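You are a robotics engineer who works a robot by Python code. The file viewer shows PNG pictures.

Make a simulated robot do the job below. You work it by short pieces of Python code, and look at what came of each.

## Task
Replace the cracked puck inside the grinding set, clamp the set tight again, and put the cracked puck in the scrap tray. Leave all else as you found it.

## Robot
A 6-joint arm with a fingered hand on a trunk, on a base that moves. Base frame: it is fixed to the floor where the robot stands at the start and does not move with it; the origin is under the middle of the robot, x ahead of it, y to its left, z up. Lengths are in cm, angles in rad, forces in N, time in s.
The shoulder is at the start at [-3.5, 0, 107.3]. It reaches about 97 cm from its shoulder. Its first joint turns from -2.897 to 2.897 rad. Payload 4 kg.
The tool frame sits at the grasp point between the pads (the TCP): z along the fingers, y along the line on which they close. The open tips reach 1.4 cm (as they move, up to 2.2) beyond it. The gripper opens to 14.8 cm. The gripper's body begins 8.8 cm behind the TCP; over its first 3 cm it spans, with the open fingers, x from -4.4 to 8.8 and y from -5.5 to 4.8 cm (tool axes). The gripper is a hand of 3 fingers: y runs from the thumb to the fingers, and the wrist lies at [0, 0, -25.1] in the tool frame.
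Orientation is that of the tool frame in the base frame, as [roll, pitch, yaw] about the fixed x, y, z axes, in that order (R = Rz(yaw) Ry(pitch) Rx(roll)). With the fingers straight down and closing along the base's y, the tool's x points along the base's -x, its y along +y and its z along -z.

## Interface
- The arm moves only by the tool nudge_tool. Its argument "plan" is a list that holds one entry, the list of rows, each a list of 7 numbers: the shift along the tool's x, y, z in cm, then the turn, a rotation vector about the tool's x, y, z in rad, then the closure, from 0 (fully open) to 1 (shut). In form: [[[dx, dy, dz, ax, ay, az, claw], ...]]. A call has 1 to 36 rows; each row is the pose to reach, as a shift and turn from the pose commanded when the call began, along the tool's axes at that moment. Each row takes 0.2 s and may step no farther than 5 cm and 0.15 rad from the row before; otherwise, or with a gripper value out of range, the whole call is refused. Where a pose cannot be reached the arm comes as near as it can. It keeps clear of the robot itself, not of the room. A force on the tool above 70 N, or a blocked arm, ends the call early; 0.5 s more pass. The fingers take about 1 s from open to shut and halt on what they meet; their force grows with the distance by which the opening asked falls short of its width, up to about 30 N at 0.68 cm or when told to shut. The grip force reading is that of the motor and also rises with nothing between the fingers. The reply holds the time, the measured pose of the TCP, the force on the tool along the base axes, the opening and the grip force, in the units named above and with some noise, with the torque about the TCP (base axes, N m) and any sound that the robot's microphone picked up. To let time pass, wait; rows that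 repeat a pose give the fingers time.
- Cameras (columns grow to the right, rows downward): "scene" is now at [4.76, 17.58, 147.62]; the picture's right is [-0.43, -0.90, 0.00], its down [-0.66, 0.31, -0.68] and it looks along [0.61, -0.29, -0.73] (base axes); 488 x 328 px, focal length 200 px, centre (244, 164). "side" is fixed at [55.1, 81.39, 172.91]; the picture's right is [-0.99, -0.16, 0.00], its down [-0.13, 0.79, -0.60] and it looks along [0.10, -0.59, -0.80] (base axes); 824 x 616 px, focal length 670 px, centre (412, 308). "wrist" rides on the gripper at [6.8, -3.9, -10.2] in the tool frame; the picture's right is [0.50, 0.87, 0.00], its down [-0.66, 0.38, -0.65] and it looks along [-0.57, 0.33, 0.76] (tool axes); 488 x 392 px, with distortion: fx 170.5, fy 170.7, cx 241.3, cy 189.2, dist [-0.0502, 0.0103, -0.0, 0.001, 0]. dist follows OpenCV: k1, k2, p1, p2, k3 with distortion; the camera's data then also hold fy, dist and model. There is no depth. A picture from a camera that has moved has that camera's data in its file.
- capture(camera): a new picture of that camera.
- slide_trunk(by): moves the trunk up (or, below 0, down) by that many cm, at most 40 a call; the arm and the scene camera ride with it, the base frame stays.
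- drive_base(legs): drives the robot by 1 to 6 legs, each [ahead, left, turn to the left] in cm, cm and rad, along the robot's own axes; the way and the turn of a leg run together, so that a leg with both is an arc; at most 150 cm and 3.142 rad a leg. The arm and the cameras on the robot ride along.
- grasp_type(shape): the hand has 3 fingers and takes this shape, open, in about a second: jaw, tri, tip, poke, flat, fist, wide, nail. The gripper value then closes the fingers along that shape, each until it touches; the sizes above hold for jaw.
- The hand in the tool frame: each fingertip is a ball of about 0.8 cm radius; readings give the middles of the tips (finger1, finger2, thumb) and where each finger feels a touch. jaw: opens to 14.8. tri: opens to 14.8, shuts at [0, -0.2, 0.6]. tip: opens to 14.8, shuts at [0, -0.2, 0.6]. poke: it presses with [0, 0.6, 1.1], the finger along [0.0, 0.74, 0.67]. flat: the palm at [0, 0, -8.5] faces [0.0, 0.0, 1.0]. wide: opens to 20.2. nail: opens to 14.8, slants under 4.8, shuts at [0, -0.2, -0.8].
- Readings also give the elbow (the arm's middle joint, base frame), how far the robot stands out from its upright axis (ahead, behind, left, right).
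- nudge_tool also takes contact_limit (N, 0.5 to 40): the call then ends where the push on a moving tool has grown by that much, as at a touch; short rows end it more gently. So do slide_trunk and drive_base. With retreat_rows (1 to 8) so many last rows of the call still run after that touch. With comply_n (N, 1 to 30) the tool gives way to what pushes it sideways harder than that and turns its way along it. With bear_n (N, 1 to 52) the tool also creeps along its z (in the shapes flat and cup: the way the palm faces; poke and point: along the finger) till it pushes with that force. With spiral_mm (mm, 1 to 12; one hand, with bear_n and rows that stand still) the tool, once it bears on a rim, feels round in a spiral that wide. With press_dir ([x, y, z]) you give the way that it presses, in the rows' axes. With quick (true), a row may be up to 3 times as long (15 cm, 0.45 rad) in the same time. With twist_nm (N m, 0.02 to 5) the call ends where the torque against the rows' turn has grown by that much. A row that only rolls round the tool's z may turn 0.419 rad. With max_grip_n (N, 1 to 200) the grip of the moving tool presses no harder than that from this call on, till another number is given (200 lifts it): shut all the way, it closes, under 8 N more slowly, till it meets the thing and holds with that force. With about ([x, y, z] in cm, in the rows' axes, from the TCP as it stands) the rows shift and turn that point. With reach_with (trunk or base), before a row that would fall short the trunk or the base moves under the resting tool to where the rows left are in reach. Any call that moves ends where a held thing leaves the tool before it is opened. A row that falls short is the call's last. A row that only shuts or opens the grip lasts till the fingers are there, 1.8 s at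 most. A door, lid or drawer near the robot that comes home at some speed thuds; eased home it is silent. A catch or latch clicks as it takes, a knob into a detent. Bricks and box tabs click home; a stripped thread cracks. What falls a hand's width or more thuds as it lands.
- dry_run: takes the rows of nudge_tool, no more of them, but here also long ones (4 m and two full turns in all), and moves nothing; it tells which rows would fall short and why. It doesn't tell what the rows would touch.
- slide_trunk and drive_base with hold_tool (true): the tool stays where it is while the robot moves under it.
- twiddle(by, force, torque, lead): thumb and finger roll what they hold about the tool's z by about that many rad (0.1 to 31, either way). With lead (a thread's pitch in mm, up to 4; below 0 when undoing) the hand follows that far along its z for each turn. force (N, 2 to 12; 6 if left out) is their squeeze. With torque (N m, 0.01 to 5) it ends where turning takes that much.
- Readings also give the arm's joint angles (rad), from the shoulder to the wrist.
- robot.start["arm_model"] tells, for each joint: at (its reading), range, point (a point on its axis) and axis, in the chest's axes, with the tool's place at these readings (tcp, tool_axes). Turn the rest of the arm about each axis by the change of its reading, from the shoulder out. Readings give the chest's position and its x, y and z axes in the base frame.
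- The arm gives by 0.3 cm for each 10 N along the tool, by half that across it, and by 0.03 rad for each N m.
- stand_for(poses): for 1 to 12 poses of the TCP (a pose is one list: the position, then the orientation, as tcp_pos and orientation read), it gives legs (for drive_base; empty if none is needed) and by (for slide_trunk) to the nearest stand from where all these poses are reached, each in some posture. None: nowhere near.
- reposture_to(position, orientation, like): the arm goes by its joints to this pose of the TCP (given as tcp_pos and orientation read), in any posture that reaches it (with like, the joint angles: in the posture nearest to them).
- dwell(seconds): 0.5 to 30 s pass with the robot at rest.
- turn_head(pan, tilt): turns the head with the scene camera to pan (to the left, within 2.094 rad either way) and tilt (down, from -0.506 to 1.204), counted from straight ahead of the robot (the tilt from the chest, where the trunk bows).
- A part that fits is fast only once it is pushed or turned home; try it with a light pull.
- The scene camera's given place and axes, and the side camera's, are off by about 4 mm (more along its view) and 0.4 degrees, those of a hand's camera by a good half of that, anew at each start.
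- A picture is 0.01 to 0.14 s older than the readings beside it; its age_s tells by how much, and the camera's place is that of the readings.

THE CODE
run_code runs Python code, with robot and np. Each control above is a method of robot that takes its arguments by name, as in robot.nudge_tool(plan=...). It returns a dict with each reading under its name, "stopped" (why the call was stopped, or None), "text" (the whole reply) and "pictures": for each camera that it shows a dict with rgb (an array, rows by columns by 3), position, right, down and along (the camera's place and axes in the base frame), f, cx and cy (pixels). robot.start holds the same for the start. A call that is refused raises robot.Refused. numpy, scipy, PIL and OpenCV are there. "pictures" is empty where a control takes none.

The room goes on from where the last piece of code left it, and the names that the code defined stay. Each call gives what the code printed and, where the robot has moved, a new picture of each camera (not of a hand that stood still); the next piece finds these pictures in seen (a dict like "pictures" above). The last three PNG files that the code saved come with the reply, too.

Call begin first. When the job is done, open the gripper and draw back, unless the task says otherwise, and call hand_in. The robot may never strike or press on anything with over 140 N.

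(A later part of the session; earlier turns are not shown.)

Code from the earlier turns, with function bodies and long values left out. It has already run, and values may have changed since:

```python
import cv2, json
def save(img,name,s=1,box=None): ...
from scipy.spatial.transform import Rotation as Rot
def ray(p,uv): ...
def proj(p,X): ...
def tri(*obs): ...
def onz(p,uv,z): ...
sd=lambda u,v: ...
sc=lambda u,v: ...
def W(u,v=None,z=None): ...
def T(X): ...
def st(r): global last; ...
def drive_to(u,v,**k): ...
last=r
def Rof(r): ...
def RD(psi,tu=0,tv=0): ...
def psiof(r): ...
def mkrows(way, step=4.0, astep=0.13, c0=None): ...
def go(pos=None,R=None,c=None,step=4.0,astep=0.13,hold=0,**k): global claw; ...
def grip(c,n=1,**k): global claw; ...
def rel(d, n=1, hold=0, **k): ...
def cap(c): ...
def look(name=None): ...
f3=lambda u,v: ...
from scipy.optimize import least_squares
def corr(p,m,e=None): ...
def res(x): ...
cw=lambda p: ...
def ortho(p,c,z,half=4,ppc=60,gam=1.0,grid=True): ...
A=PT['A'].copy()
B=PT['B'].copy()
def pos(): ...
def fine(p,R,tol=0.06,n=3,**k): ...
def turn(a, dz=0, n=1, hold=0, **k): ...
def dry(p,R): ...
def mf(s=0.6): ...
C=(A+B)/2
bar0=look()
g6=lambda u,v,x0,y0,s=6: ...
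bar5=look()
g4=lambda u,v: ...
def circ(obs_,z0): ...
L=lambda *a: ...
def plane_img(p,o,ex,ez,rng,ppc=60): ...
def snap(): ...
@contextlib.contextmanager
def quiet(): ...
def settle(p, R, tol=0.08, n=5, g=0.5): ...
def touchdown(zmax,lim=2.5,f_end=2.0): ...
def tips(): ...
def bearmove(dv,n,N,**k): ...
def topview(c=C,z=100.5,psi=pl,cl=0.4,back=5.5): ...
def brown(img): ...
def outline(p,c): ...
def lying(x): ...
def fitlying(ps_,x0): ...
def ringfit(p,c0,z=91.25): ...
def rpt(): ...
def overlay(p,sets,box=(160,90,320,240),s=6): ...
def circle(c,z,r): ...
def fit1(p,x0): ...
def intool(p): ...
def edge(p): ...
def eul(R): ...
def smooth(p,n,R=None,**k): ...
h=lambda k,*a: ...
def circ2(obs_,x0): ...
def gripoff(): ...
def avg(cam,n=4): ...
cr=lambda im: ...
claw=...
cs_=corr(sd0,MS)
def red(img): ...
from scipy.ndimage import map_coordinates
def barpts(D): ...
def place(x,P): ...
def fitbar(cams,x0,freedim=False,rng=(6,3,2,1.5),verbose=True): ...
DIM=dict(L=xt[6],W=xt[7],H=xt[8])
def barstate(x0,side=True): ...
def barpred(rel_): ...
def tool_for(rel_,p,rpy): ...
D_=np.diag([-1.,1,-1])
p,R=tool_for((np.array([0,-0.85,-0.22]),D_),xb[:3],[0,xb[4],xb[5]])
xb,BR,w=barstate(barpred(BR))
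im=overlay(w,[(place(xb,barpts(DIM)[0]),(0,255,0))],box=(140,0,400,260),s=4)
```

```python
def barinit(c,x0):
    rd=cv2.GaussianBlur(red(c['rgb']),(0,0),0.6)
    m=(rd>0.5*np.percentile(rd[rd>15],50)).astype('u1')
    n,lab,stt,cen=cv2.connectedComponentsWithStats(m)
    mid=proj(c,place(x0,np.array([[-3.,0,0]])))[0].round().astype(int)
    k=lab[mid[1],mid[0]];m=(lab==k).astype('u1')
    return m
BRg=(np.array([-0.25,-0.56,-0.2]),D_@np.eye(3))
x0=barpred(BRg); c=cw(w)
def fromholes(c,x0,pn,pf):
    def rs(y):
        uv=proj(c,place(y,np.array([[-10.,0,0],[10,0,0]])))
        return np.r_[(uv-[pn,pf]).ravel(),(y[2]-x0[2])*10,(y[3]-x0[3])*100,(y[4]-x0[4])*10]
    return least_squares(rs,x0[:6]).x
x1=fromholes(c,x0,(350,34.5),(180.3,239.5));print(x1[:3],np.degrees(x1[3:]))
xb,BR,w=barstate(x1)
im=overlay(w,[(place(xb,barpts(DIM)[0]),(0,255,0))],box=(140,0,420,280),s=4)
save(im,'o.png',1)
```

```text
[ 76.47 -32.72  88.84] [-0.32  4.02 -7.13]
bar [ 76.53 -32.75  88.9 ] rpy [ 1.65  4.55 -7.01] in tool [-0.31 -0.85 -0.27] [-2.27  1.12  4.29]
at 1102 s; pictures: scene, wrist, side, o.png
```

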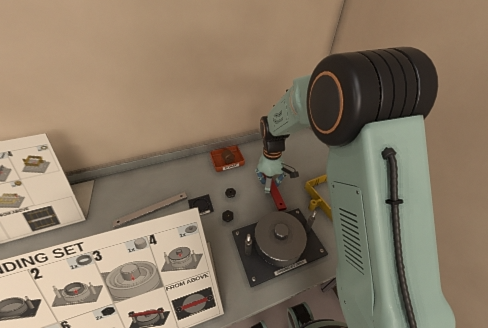

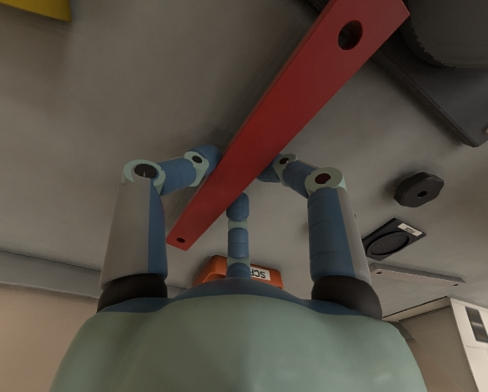

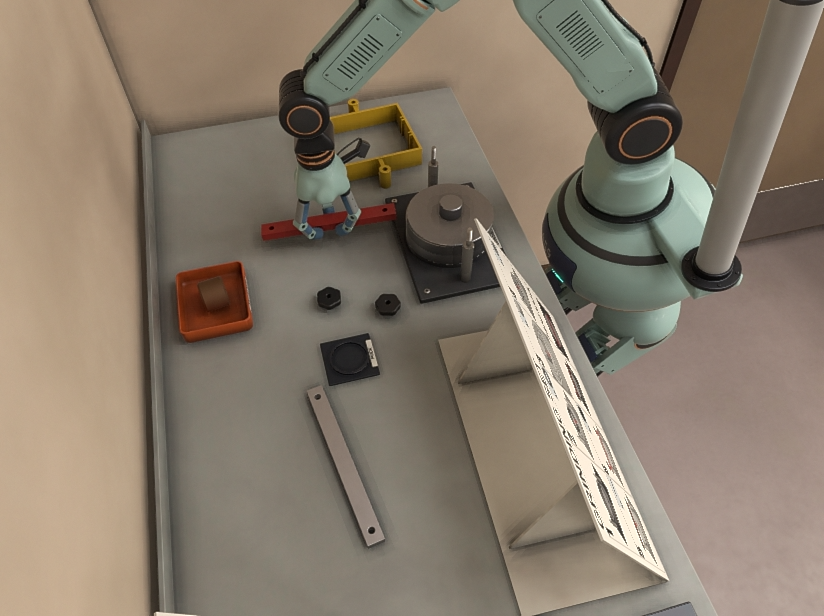

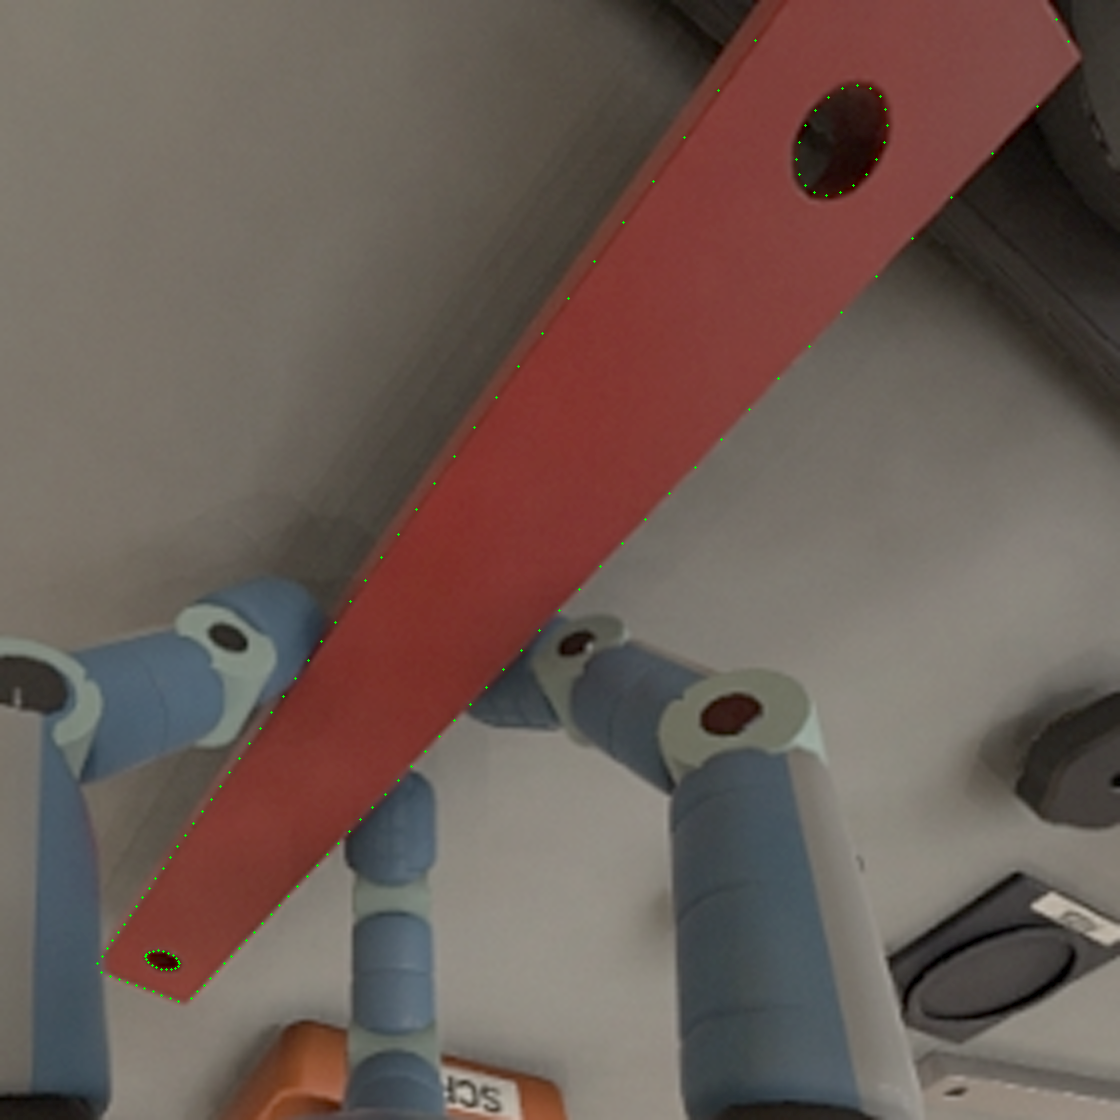

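```python
mf(3); xb,BR,w=barstate(barpred(BR))
p,R=tool_for(BR,[76.5,-30,101.5],[0,0,xb[5]])
smooth(p,30,R); tips(); xb,BR,w=barstate(barpred(BR),side=False)
p,R=tool_for(BR,[72,-26.5,101.5],[0,0,-np.pi/2])
smooth(p,36,R); tips(); xb,BR,w=barstate(barpred(BR))
im=overlay(w,[(place(xb,barpts(DIM)[0]),(0,255,0))],box=(140,0,420,280),s=4)
save(im,'o.png',1)
```

```text
pos [ 76.25 -31.89  88.65] meanF [ 0.04 -0.13 -2.54] M [0.02 0.   0.02]
bar [ 76.59 -32.73  88.85] rpy [ 0.78  5.4  -6.7 ] in tool [-0.36 -0.82 -0.22] [-1.41  2.    3.97]
t 1112.0 stop None | tcpT [ 76.21 -29.3  101.2 ] ori [-3.116, 0.036, -2.763] F [ 1.13 -0.4  -2.5 ] M [ 0.04 -0.02 -0.03] w 3.6 gf 19.8
   r [1.83 2.6  2.64] z [0.37 0.4  0.59] abs z [100.83 100.8  100.61] touch [[1.27, 0.81, 0.42], [-2.39, 0.43, 0.36], [0.06, -2.15, 0.64]] gf 19.8
bar [ 76.29 -30.09 101.48] rpy [ 0.48  0.05 -6.7 ] in tool [-0.15 -0.79 -0.26] [-1.87  2.14  4.07]
t 1119.9 stop None | tcpT [ 72.85 -26.02 101.31] ori [-3.109, 0.03, 2.071] F [-0.23 -0.99 -2.9 ] M [ 0.02 -0.02  0.01] w 3.63 gf 19.6
   r [1.83 2.6  2.64] z [0.37 0.4  0.59] abs z [100.94 100.91 100.72] touch [[1.28, 0.77, 0.36], [-2.4, 0.47, 0.42], [-0.03, -2.1, 0.65]] gf 19.6
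bar [ 71.94 -26.41 101.57] rpy [ -0.     0.6  -89.19] in tool [-0.32 -0.96 -0.24] [-2.06  2.27  3.57]
at 1120 s; pictures: scene, wrist, side, o.png
```

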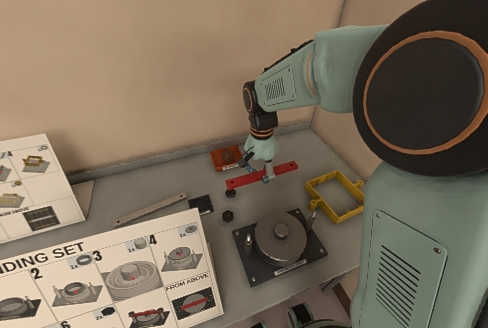

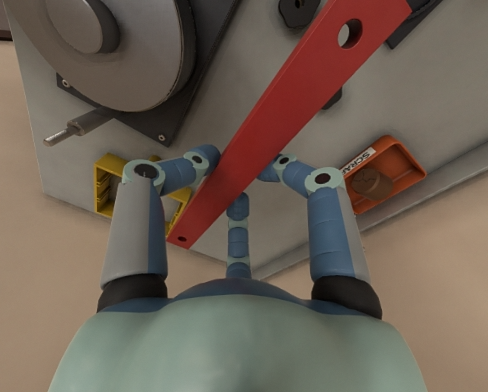

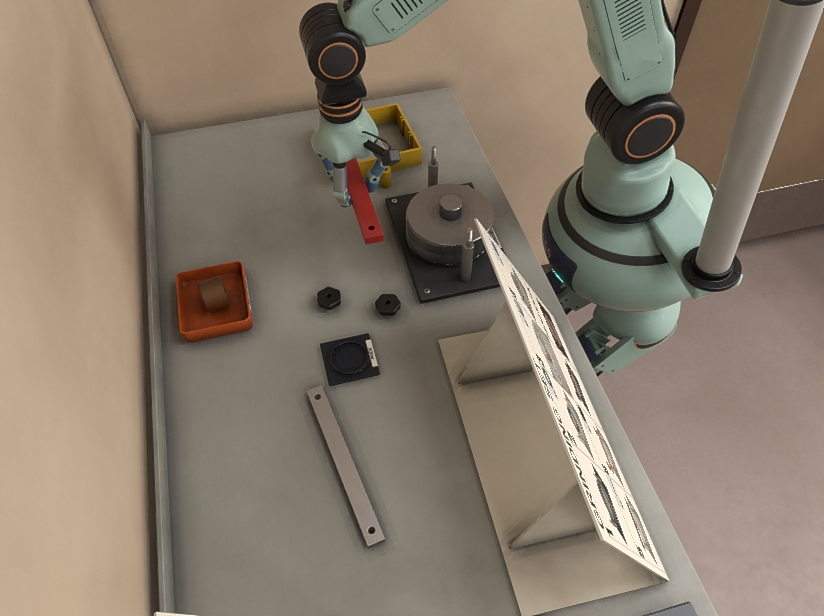

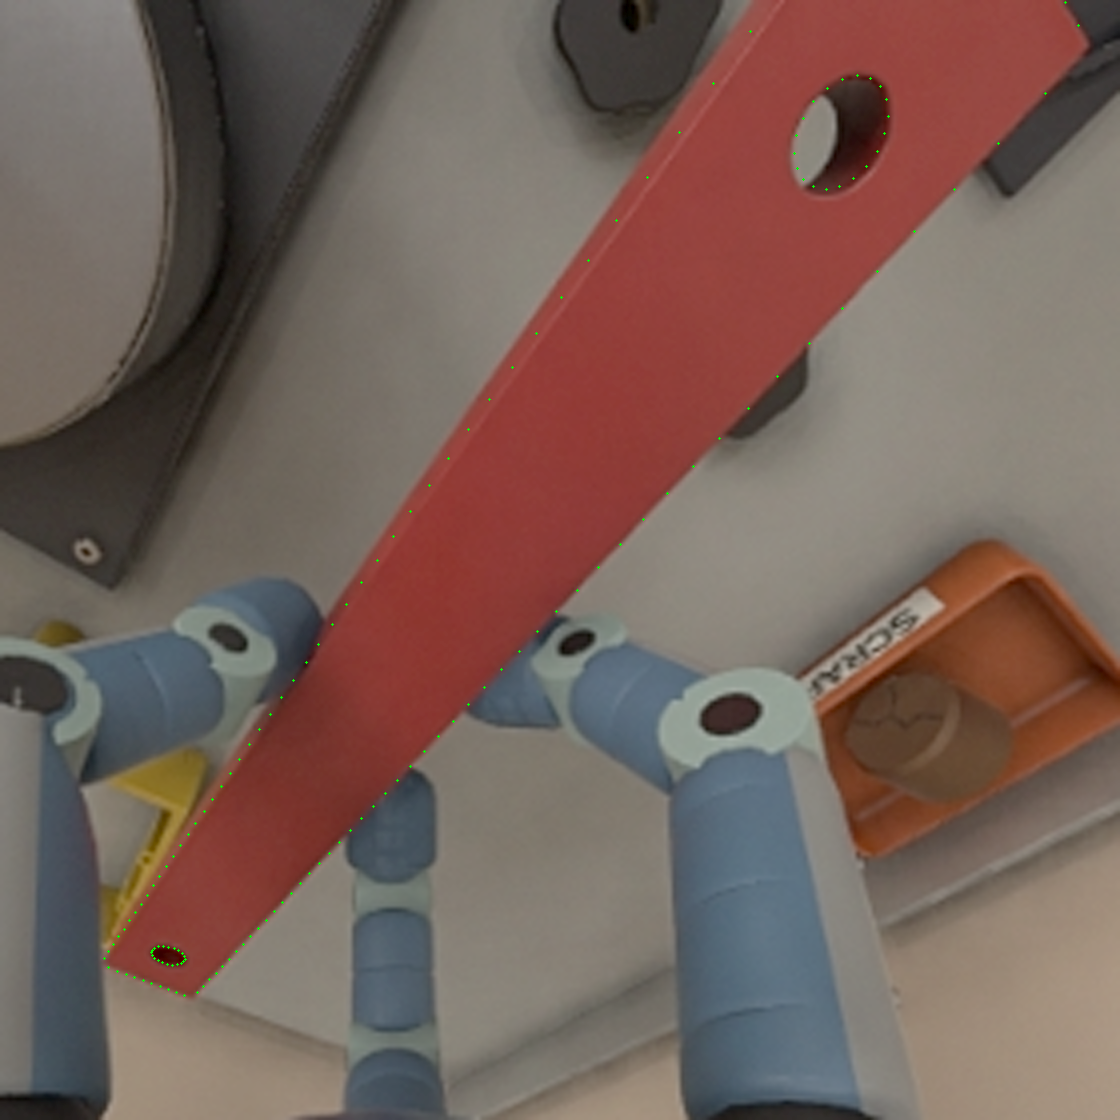

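```python
p,R=tool_for(BR,[C[0],C[1],101.2],[0,0,-np.pi/2])
smooth(p,25,R); xb,BR,w=barstate(barpred(BR),side=False)
p,R=tool_for(BR,[C[0],C[1],100.2],[0,0,-np.pi/2])
smooth(p,6,R); settle(p,R); xb,BR,w=barstate(barpred(BR))
def studpts(z=(97.9,96.9,95.9)):
    a=np.linspace(0,2*np.pi,16,endpoint=False)
    return W(np.array([[q[0]+.4*np.cos(t),q[1]+.4*np.sin(t),zz] for q in (A,B) for zz in z for t in a]))
im=overlay(w,[(place(xb,barpts(DIM)[0]),(0,255,0)),(studpts(),(0,255,255))],box=(140,0,420,280),s=4)
save(im,'o.png',1)
def sideov(box=(410,130,500,260),s=8,sets=()):
    img=avg('side',3)
    im=cv2.resize(img[box[1]:box[3],box[0]:box[2]],None,fx=s,fy=s,interpolation=cv2.INTER_CUBIC).clip(0,255).astype('u1')
    for X,col in sets:
        for uv in proj(cs_,X): cv2.circle(im,tuple(int(v) for v in ((uv-box[:2]+.5)*s)),1,col,-1)
    return im
save(sideov(sets=[(place(xb,barpts(DIM)[0]),(0,255,0)),(studpts((97.9,)),(0,255,255))]),'s.png',1)
```

```text
t 1125.5 stop None | tcpT [ 57.47 -25.57 100.8 ] ori [-3.104, 0.044, 2.057] F [ 0.33  0.73 -2.  ] M [-0.01 -0.02 -0.01] w 3.63 gf 20.0
bar [ 56.56 -25.99 101.13] rpy [  0.7    0.24 -89.59] in tool [-0.38 -0.97 -0.27] [-2.79  2.8   3.11]
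t 1127.5 stop None | tcpT [ 57.55 -25.42  99.99] ori [-3.094, 0.045, 2.048] F [ 0.06  0.63 -2.5 ] M [ 0.01 -0.02 -0.04] w 3.63 gf 19.6
bar [ 56.81 -25.67 100.13] rpy [ -0.64  -0.26 -90.05] in tool [-0.35 -0.77 -0.17] [-2.51  2.65  3.18]
at 1131 s; pictures: scene, wrist, side, o.png, s.png
```

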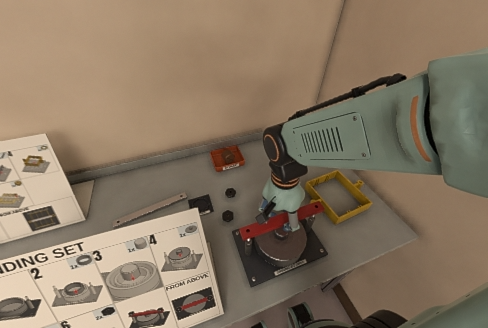

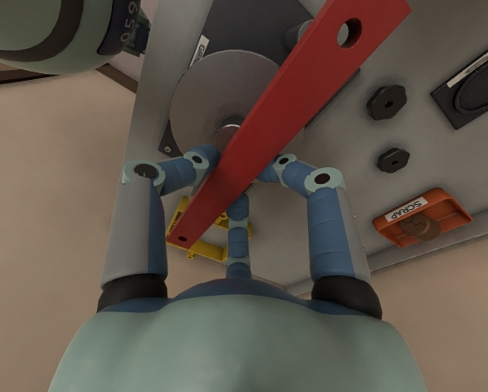

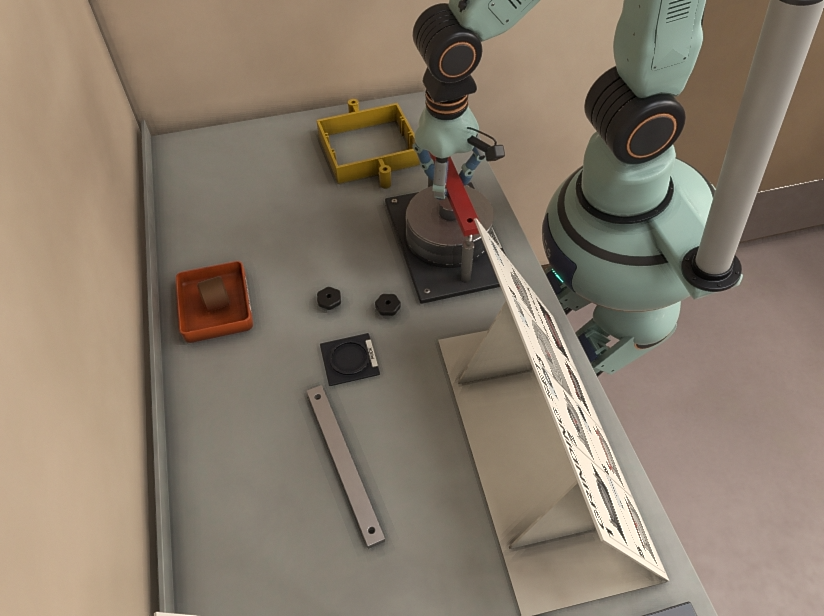

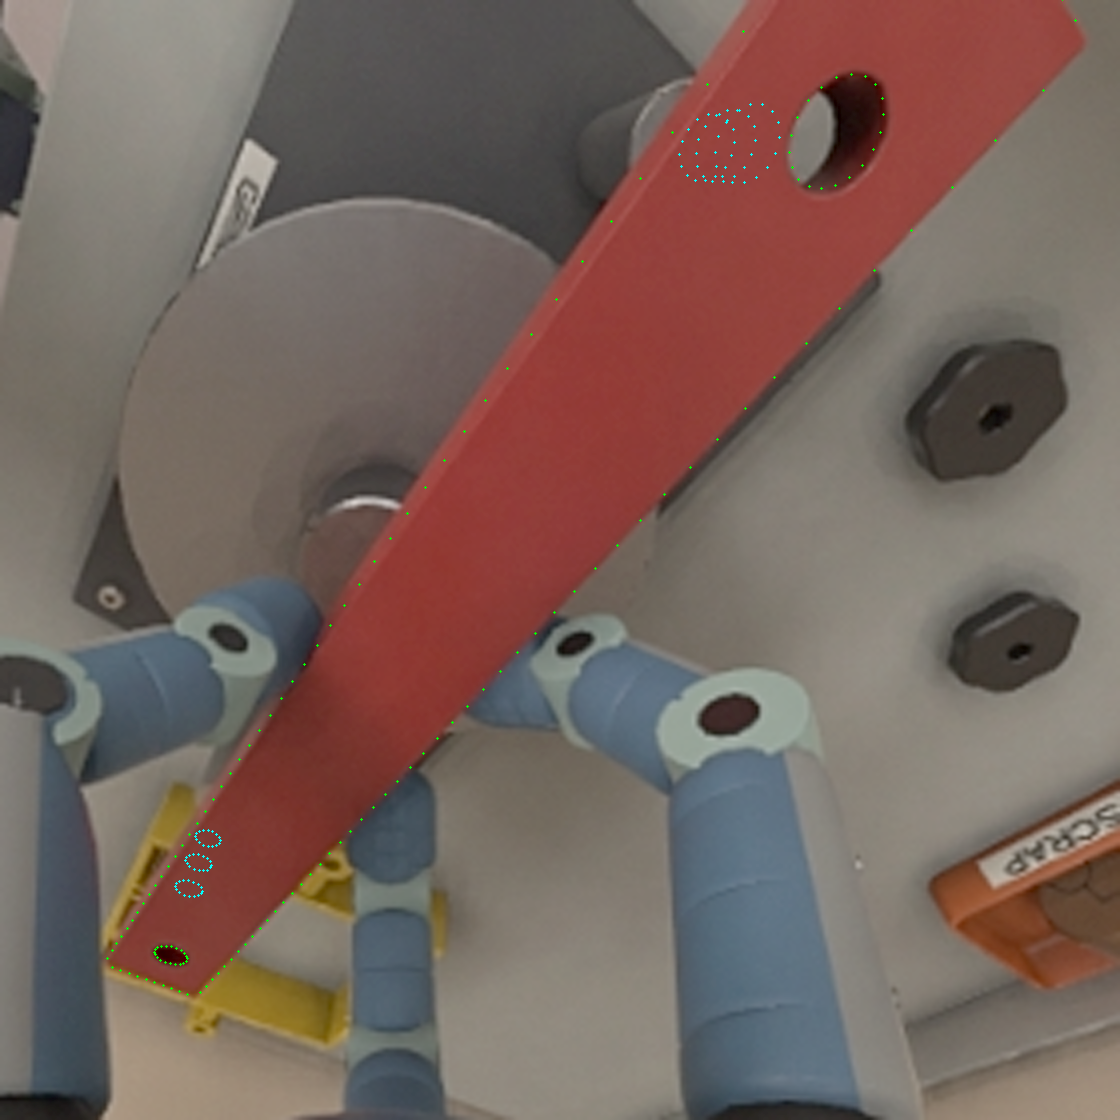

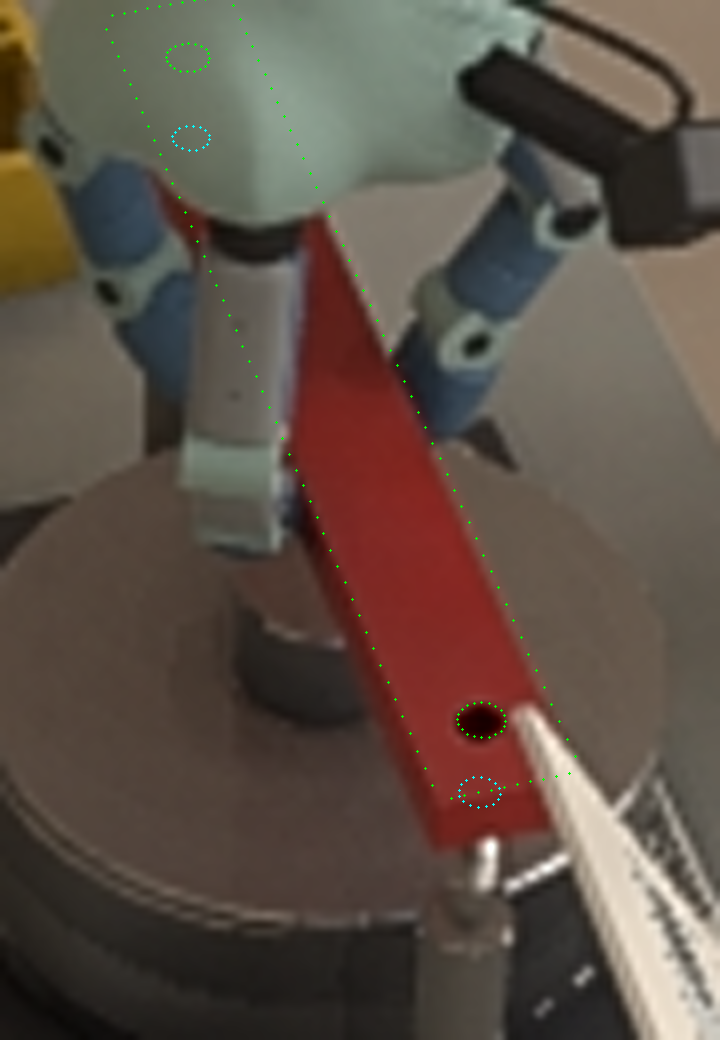

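```python
for nm in ['bar0','bar5']:
    b=globals()[nm];print(nm,type(b),T(b['tcp']) if 'tcp' in b else b.keys())
ims=[]
for b in (bar0,bar5):
    x0=np.r_[56.63,-25.83,T(b['tcp'])[2]+.08,0,0,-np.pi/2]
    x=fitbar([(cw(b),1)],x0,rng=(8,6,3,2,1.5))
    ims.append(overlay(b,[(place(x,barpts(DIM)[0]),(0,255,0)),(studpts(),(0,255,255))],box=(140,0,420,280),s=3))
save(np.hstack(ims),'o.png',1)
for i in range(4): x,br,w=barstate(barpred(BR),side=False)
```

```text
bar0 <class 'dict'> [ 56.97 -25.5  102.8 ]
bar5 <class 'dict'> [ 57.76 -25.65  99.8 ]
bar [ 56.99 -25.14 101.62] rpy deg [ -8.6  -14.55 -92.7 ] dim [11.76  1.41  0.46] n [20] med 0.18
bar [ 56.44 -25.83  99.73] rpy deg [ -0.05   0.66 -88.64] dim [11.76  1.41  0.46] n [105] med 0.1
bar [ 56.78 -25.75 100.27] rpy [ -4.32   0.74 -89.68] in tool [-0.44 -0.8  -0.3 ] [1.13 3.73 2.65]
bar [ 56.79 -25.76 100.27] rpy [ -4.36   0.76 -89.67] in tool [-0.44 -0.79 -0.3 ] [1.17 3.75 2.64]
bar [ 56.79 -25.72 100.2 ] rpy [ -2.61   0.26 -89.87] in tool [-0.41 -0.79 -0.24] [-0.57  3.22  2.92]
bar [ 56.8  -25.73 100.21] rpy [ -2.73   0.29 -89.85] in tool [-0.41 -0.78 -0.24] [-0.45  3.25  2.9 ]
at 1133 s; pictures: scene, wrist, side, o.png
```

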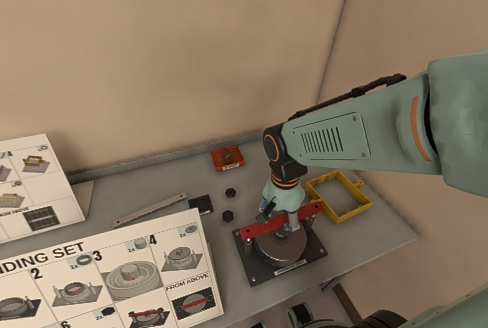

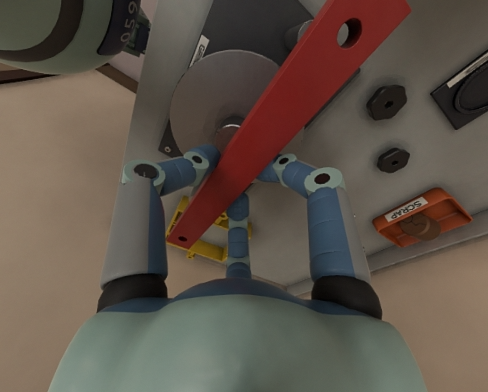

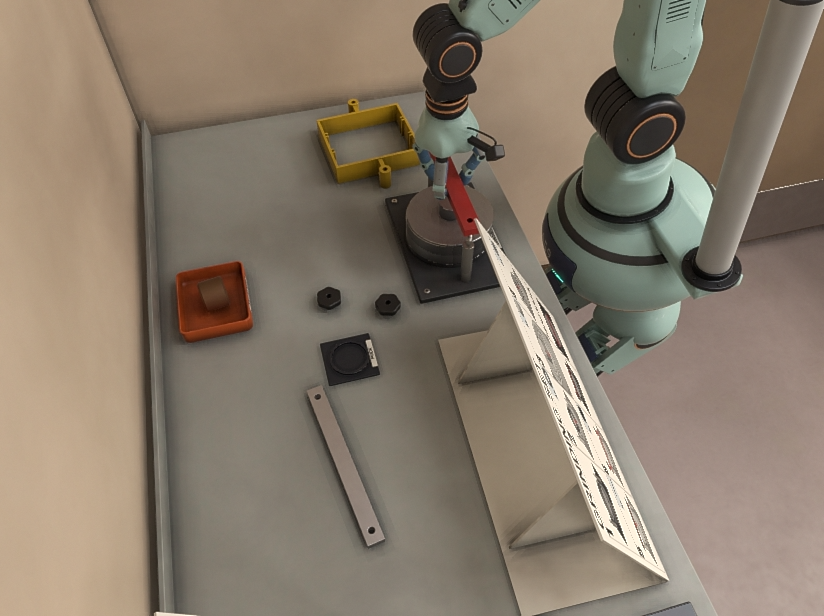

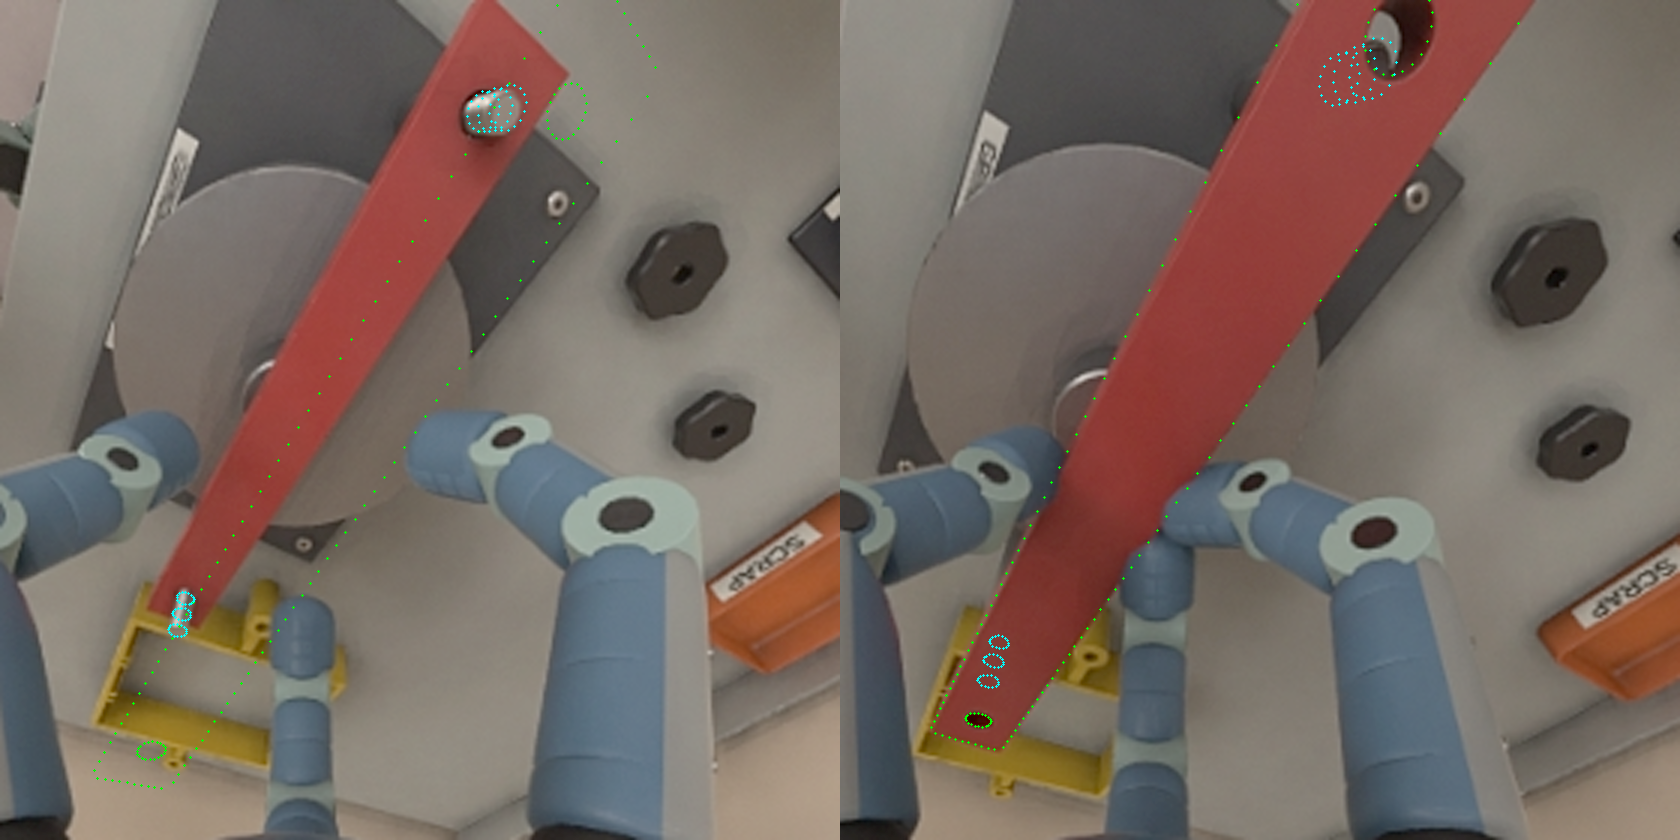

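```python
def avgpose(n=8):
    P=[];Rs=[]
    for i in range(n):
        with quiet(): r=robot.nudge_tool(plan=[[[0,0,0,0,0,0,float(claw)]]]) if False else robot.capture(camera='wrist')
        P.append(r);
    return P
r=robot.capture(camera='wrist'); print([k for k in r.keys()])
p0=pos().copy()
rel([-2.6,0,-0.5],6);
x,br,w1=barstate(barpred(BR),side=False)
im1=overlay(w1,[(place(x,barpts(DIM)[0]),(0,255,0)),(studpts((97.9,95.9)),(0,255,255))],box=(140,0,420,280),s=4)
rel([5.2,0,0],10);
x,br,w2=barstate(barpred(BR),side=False)
im2=overlay(w2,[(place(x,barpts(DIM)[0]),(0,255,0)),(studpts((97.9,95.9)),(0,255,255))],box=(140,0,420,280),s=4)
save(im1,'o1.png',1);save(im2,'o2.png',1)
```

```text
['stopped', 'text', 'taken', 'pictures']
t 1134.3 stop None | tcpT [ 55.02 -25.53  99.22] ori [-3.087, 0.05, 2.051] F [ 0.11  0.5  -2.  ] M [ 0.03 -0.03 -0.02] w 3.63 gf 19.9
bar [ 54.22 -25.84  99.7 ] rpy [-10.89   0.12 -89.98] in tool [-0.28 -0.84 -0.42] [7.83 3.3  2.81]
t 1137.3 stop None | tcpT [ 60.24 -25.48  99.3 ] ori [-3.087, 0.049, 2.051] F [ 0.78  0.75 -2.6 ] M [ 0.05 -0.02 -0.02] w 3.63 gf 19.6
bar [ 59.43 -25.77  99.35] rpy [  6.76  -2.19 -90.91] in tool [-0.24 -0.83 -0.01] [-9.71  0.49  4.15]
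at 1138 s; pictures: scene, wrist, side, o1.png, o2.png
```

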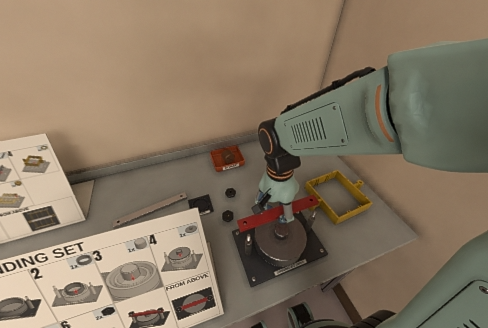

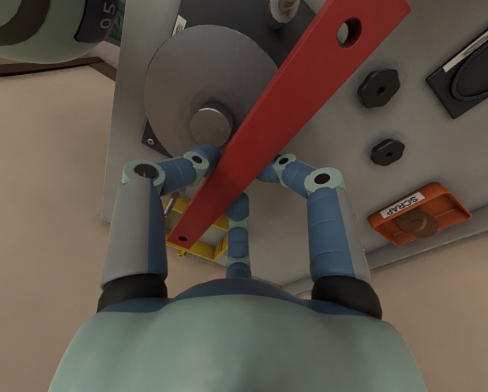

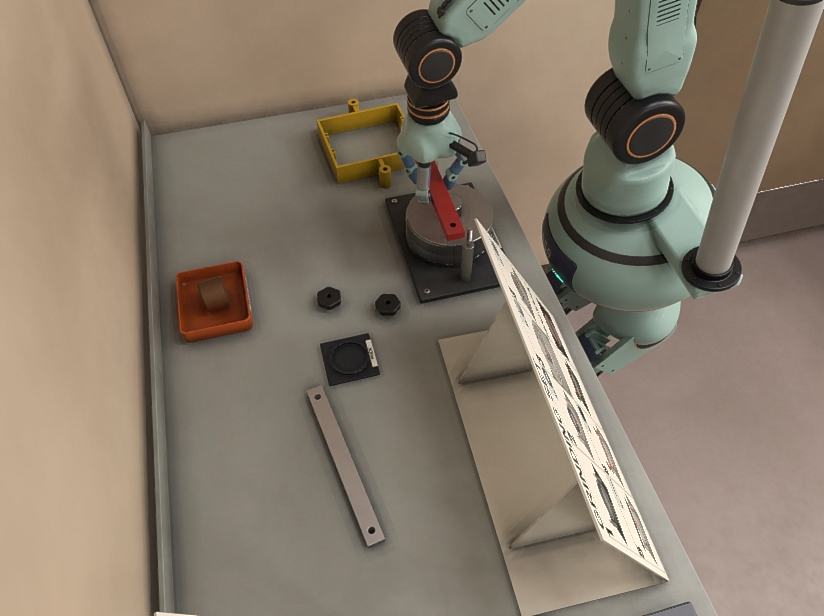

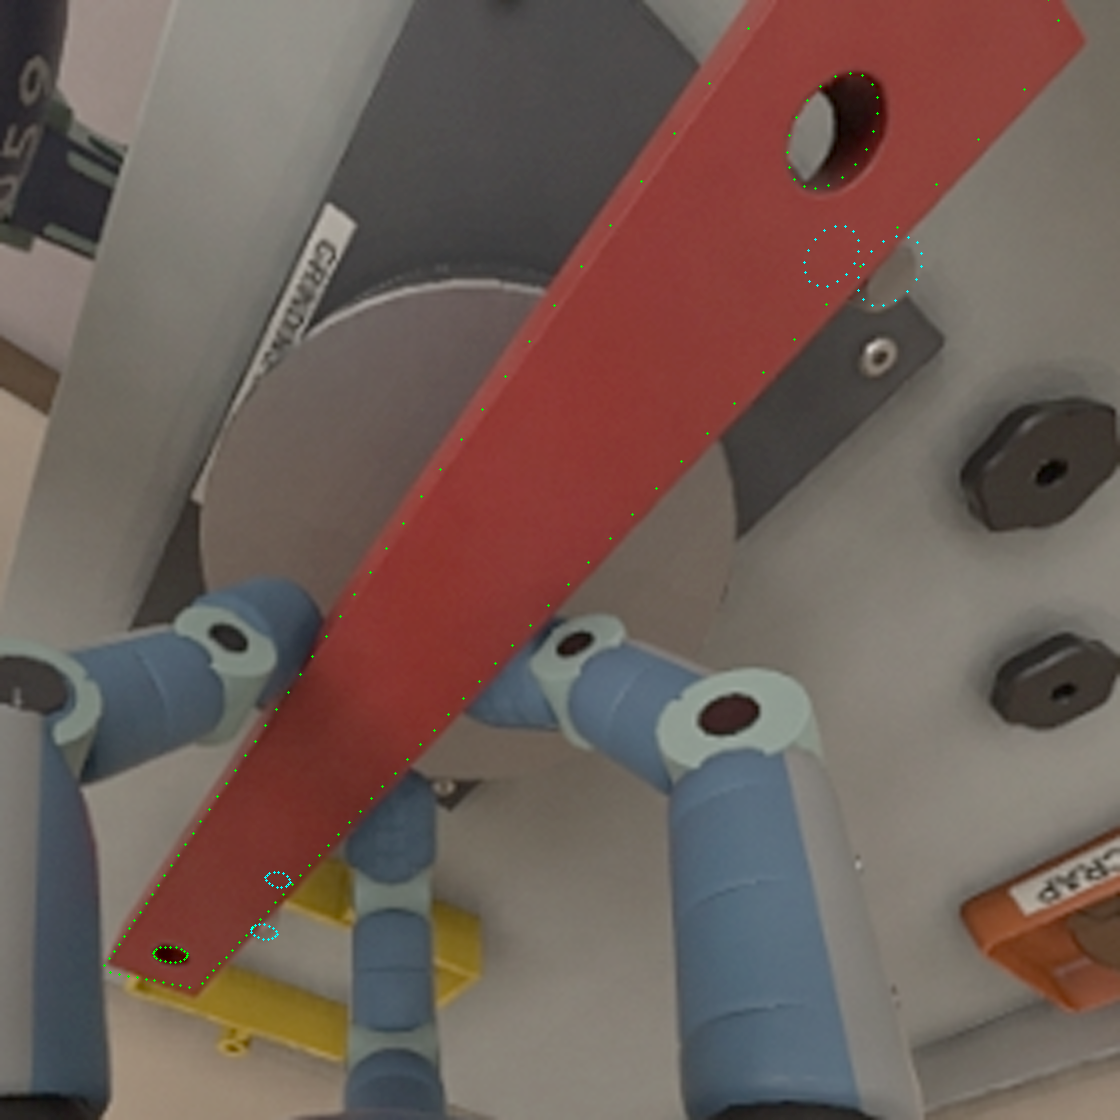

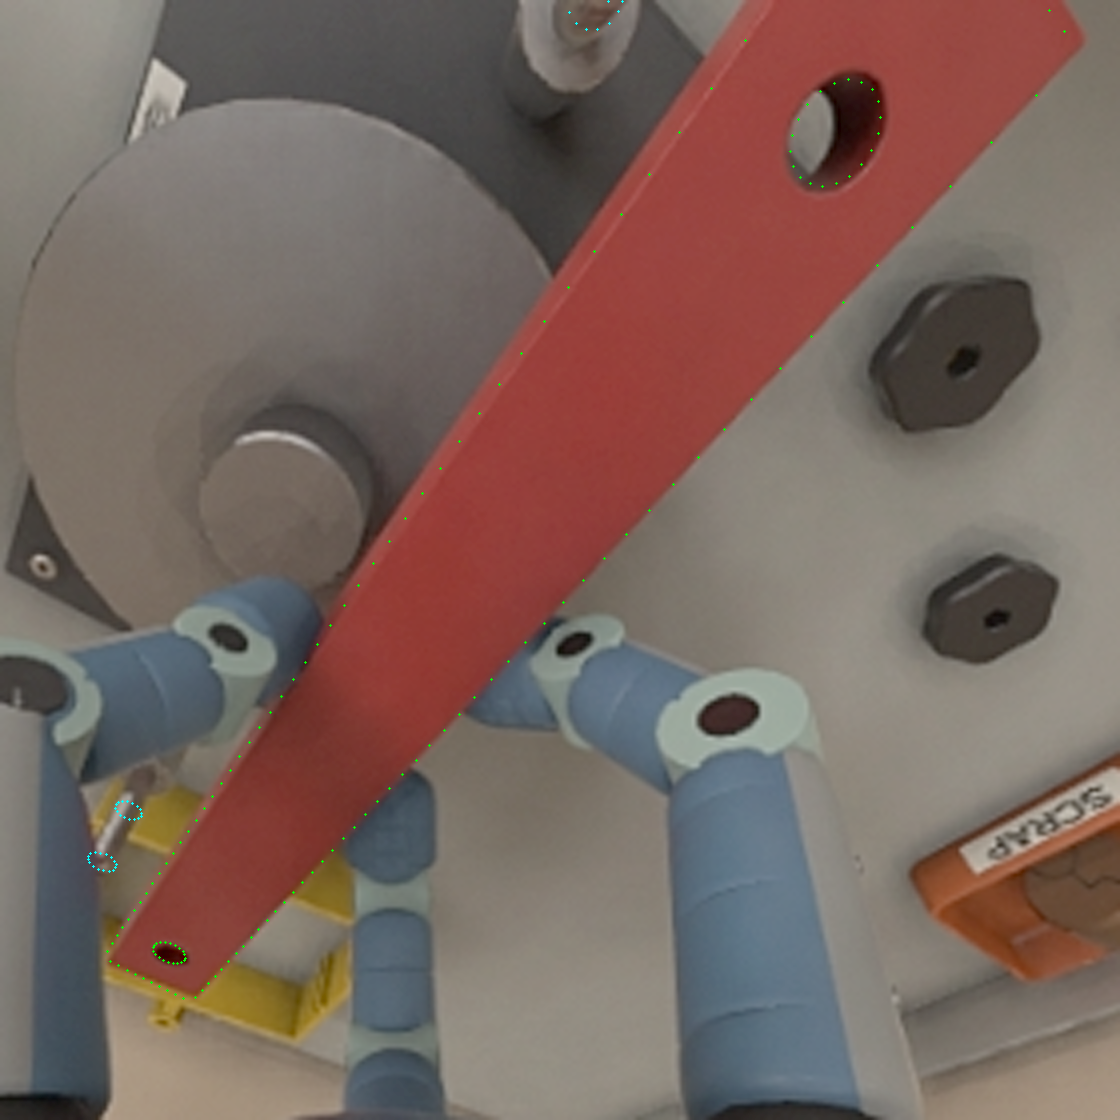

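```python
def apose(n=4):
    P=[];Rs=[]
    for i in range(n):
        r=robot.dwell(seconds=0.5);P.append(r['tcp_pos']);Rs.append(Rof(r))
    globals()['last']=r
    return np.mean(P,0),Rot.from_matrix(Rs).mean().as_matrix()
def holec(img,c0,r,thr=0.5):
    # centroid of non-red blob near c0
    s=8;x0,y0=int(c0[0]-r),int(c0[1]-r)
    sub=red(img[y0:y0+2*r+1,x0:x0+2*r+1]);sub=cv2.resize(sub,None,fx=s,fy=s,interpolation=cv2.INTER_CUBIC)
    return sub,(x0,y0),s
def holefit(img,c0,ax,n=48,rng=2.0):
    rd=cv2.GaussianBlur(img[...,0].astype('f4')*0+red(img),(0,0),0.5)
    c0=np.array(c0,float);el=(tuple(c0),ax[:2],ax[2])
    for it in range(3):
        t=np.linspace(0,2*np.pi,n,endpoint=False);a=np.radians(el[2]);Rm=np.array([[np.cos(a),-np.sin(a)],[np.sin(a),np.cos(a)]])
        P=np.c_[el[1][0]/2*np.cos(t),el[1][1]/2*np.sin(t)]@Rm.T+el[0];N=np.c_[np.cos(t)/el[1][0],np.sin(t)/el[1][1]]@Rm.T;N/=np.linalg.norm(N,axis=1)[:,None]
        ts=np.arange(-rng,rng+.01,.05);q=P[:,None]+ts[None,:,None]*N[:,None]
        f=lambda q:map_coordinates(rd,[q[...,1],q[...,0]],order=3)
        g=f(q+.5*N[:,None])-f(q-.5*N[:,None]);k=g.argmax(1);Q=q[np.arange(n),k]
        el=cv2.fitEllipse(Q.astype('f4'))
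    return el
wi=avg('wrist',3);si=avg('side',4)
eB=holefit(wi,(348.5,32.3),(23,32,25));eA=holefit(wi,(182.1,238.25),(4.5,8.5,105),rng=1.2);eS=holefit(si,(453,224.7),(4.5,6,90),rng=1.2)
print(eB,eA,eS)
P_,R_=apose(4)
with quiet(): w=look()
c=cw(w)
def raytool(c,w,px):
    u=cv2.undistortPoints(np.array([[px]],float),np.array([[c['f'],0,c['cx']],[0,c.get('fy',c['f']),c['cy']],[0,0,1]]),np.array(c['dist'],float))[0,0]
    d=u[0]*c['right']+u[1]*c['down']+c['along'];d/=np.linalg.norm(d)
    return w['R'].T@(c['position']-w['tcp']),w['R'].T@d
for i in range(3):
    with quiet(): w=look()
    print(raytool(cw(w),w,eB[0]),raytool(cw(w),w,eA[0]))
o,dB=raytool(c,w,eB[0]);
im=cv2.resize(si[205:245,435:485],None,fx=16,fy=16,interpolation=cv2.INTER_CUBIC)
cv2.ellipse(im,(tuple((np.array(eS[0])-[435,205]+.5)*16),tuple(np.array(eS[1])*16),eS[2]),(0,255,0),1)
for uv in proj(cs_,studpts((97.9,95.9))): cv2.circle(im,tuple(int(v) for v in ((uv-[435,205]+.5)*16)),1,(0,255,255),-1)
save(im,'s.png',1)
```

```text
((348.5967102050781, 32.61067199707031), (21.793188095092773, 32.487159729003906), 29.864843368530273) ((182.6968231201172, 238.38475036621094), (4.283261775970459, 7.698597431182861), 103.65332794189453) ((452.486572265625, 224.54827880859375), (3.2423651218414307, 4.489044189453125), 90.36996459960938)
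(array([  6.9 ,  -3.98, -10.25]), array([0.26, 0.34, 0.9 ])) (array([  6.9 ,  -3.98, -10.25]), array([-0.85,  0.13,  0.51]))
(array([  6.9 ,  -3.98, -10.25]), array([0.26, 0.34, 0.9 ])) (array([  6.9 ,  -3.98, -10.25]), array([-0.85,  0.13,  0.51]))
(array([  6.9 ,  -3.98, -10.25]), array([0.26, 0.34, 0.9 ])) (array([  6.9 ,  -3.98, -10.25]), array([-0.85,  0.13,  0.51]))
at 1142 s; pictures: scene, wrist, side, s.png
```

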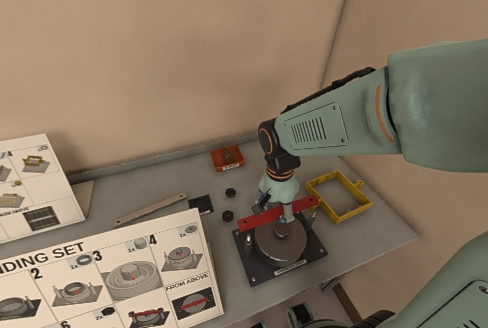

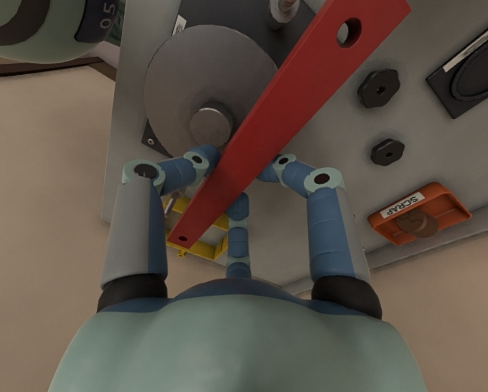

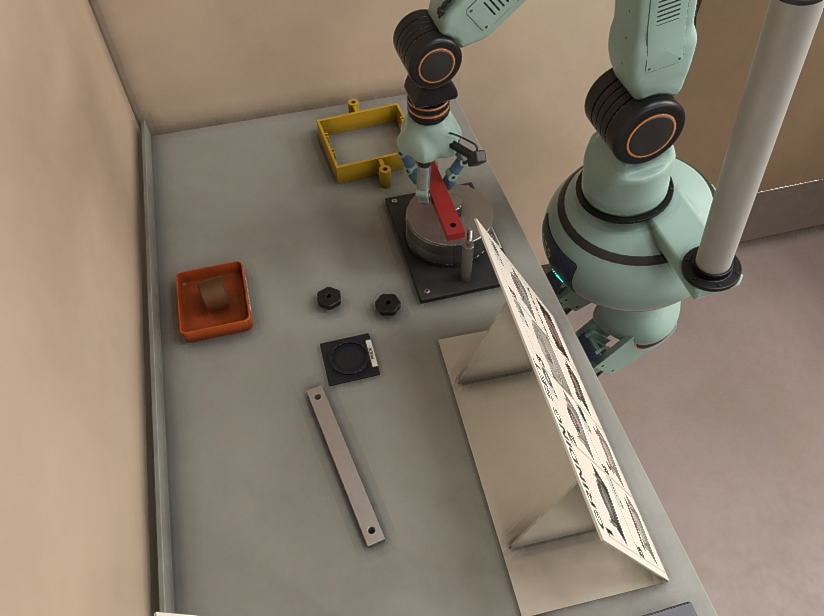

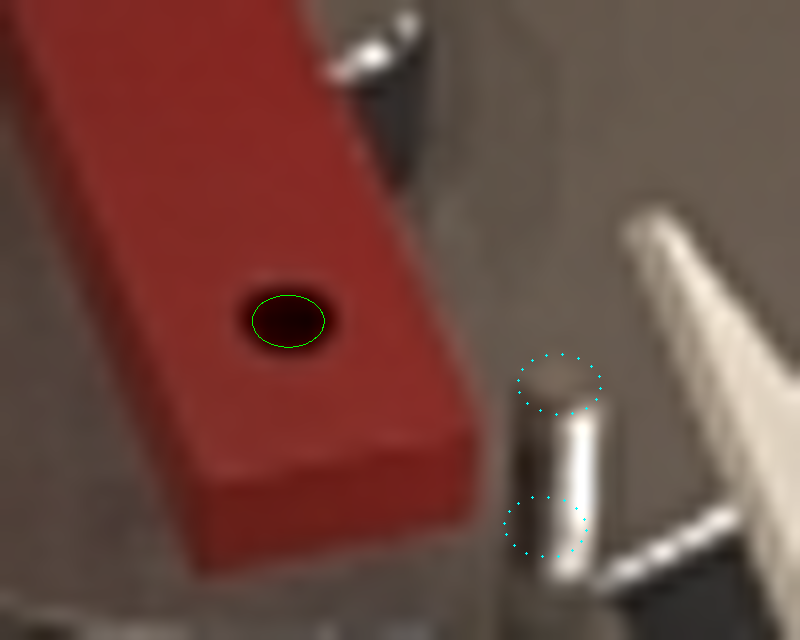

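```python
o,dB=raytool(c,w,eB[0]);_,dA=raytool(c,w,eA[0])
def rs(t): return (proj(cs_,(P_+R_@(o+t[0]*dB))[None])[0]-eS[0])
s_=least_squares(rs,[11.]);tB=s_.x[0];hB=o+tB*dB;print('resid px',s_.fun,'hB tool',hB,'table',T(P_+R_@hB))
tA=least_squares(lambda t:[np.linalg.norm(o+t[0]*dA-hB)-19.98],[20.]).x[0];hA=o+tA*dA;print('hA tool',hA,'table',T(P_+R_@hA))
ex=(hA-hB)/np.linalg.norm(hA-hB)
Rb0=Rot.from_rotvec(np.radians([-2.3,2.65,3.18])).as_matrix()@D_
ez=Rb0[:,2]-ex*(Rb0[:,2]@ex);ez/=np.linalg.norm(ez);BR=((hA+hB)/2,np.c_[ex,np.cross(ez,ex),ez])
print(BR[0],np.degrees(Rot.from_matrix(BR[1]@D_).as_rotvec()))
def holes():
    R=Rof(last);P=np.array(last['tcp_pos']);return T(P+R@hA),T(P+R@hB)
p,R=tool_for(BR,[C[0],C[1],99.6],[0,0,-np.pi/2])
smooth(p,12,R); settle(p,R,tol=0.04,n=6); mf(); print(holes())
```

```text
resid px [0.19 0.05] hB tool [ 9.61 -0.31 -0.65] table [ 59.42 -15.88  99.48]
hA tool [-10.32  -1.42   0.16] table [ 59.4  -35.86  99.71]
[-0.35 -0.86 -0.24] [-2.29  2.26  3.22]
t 1144.4 stop None | tcpT [ 57.32 -25.45  99.26] ori [-3.104, 0.037, 2.048] F [ 0.05  1.08 -2.2 ] M [ 0.01 -0.08 -0.02] w 3.58 gf 20.0
  pos [ 57.42 -25.46  99.32] meanF [ 0.12  0.23 -2.44] M [-0.01 -0.   -0.01]
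(array([ 56.67, -35.85,  99.62]), array([ 56.51, -15.87,  99.62]))
at 1148 s; pictures: scene, wrist, side
```

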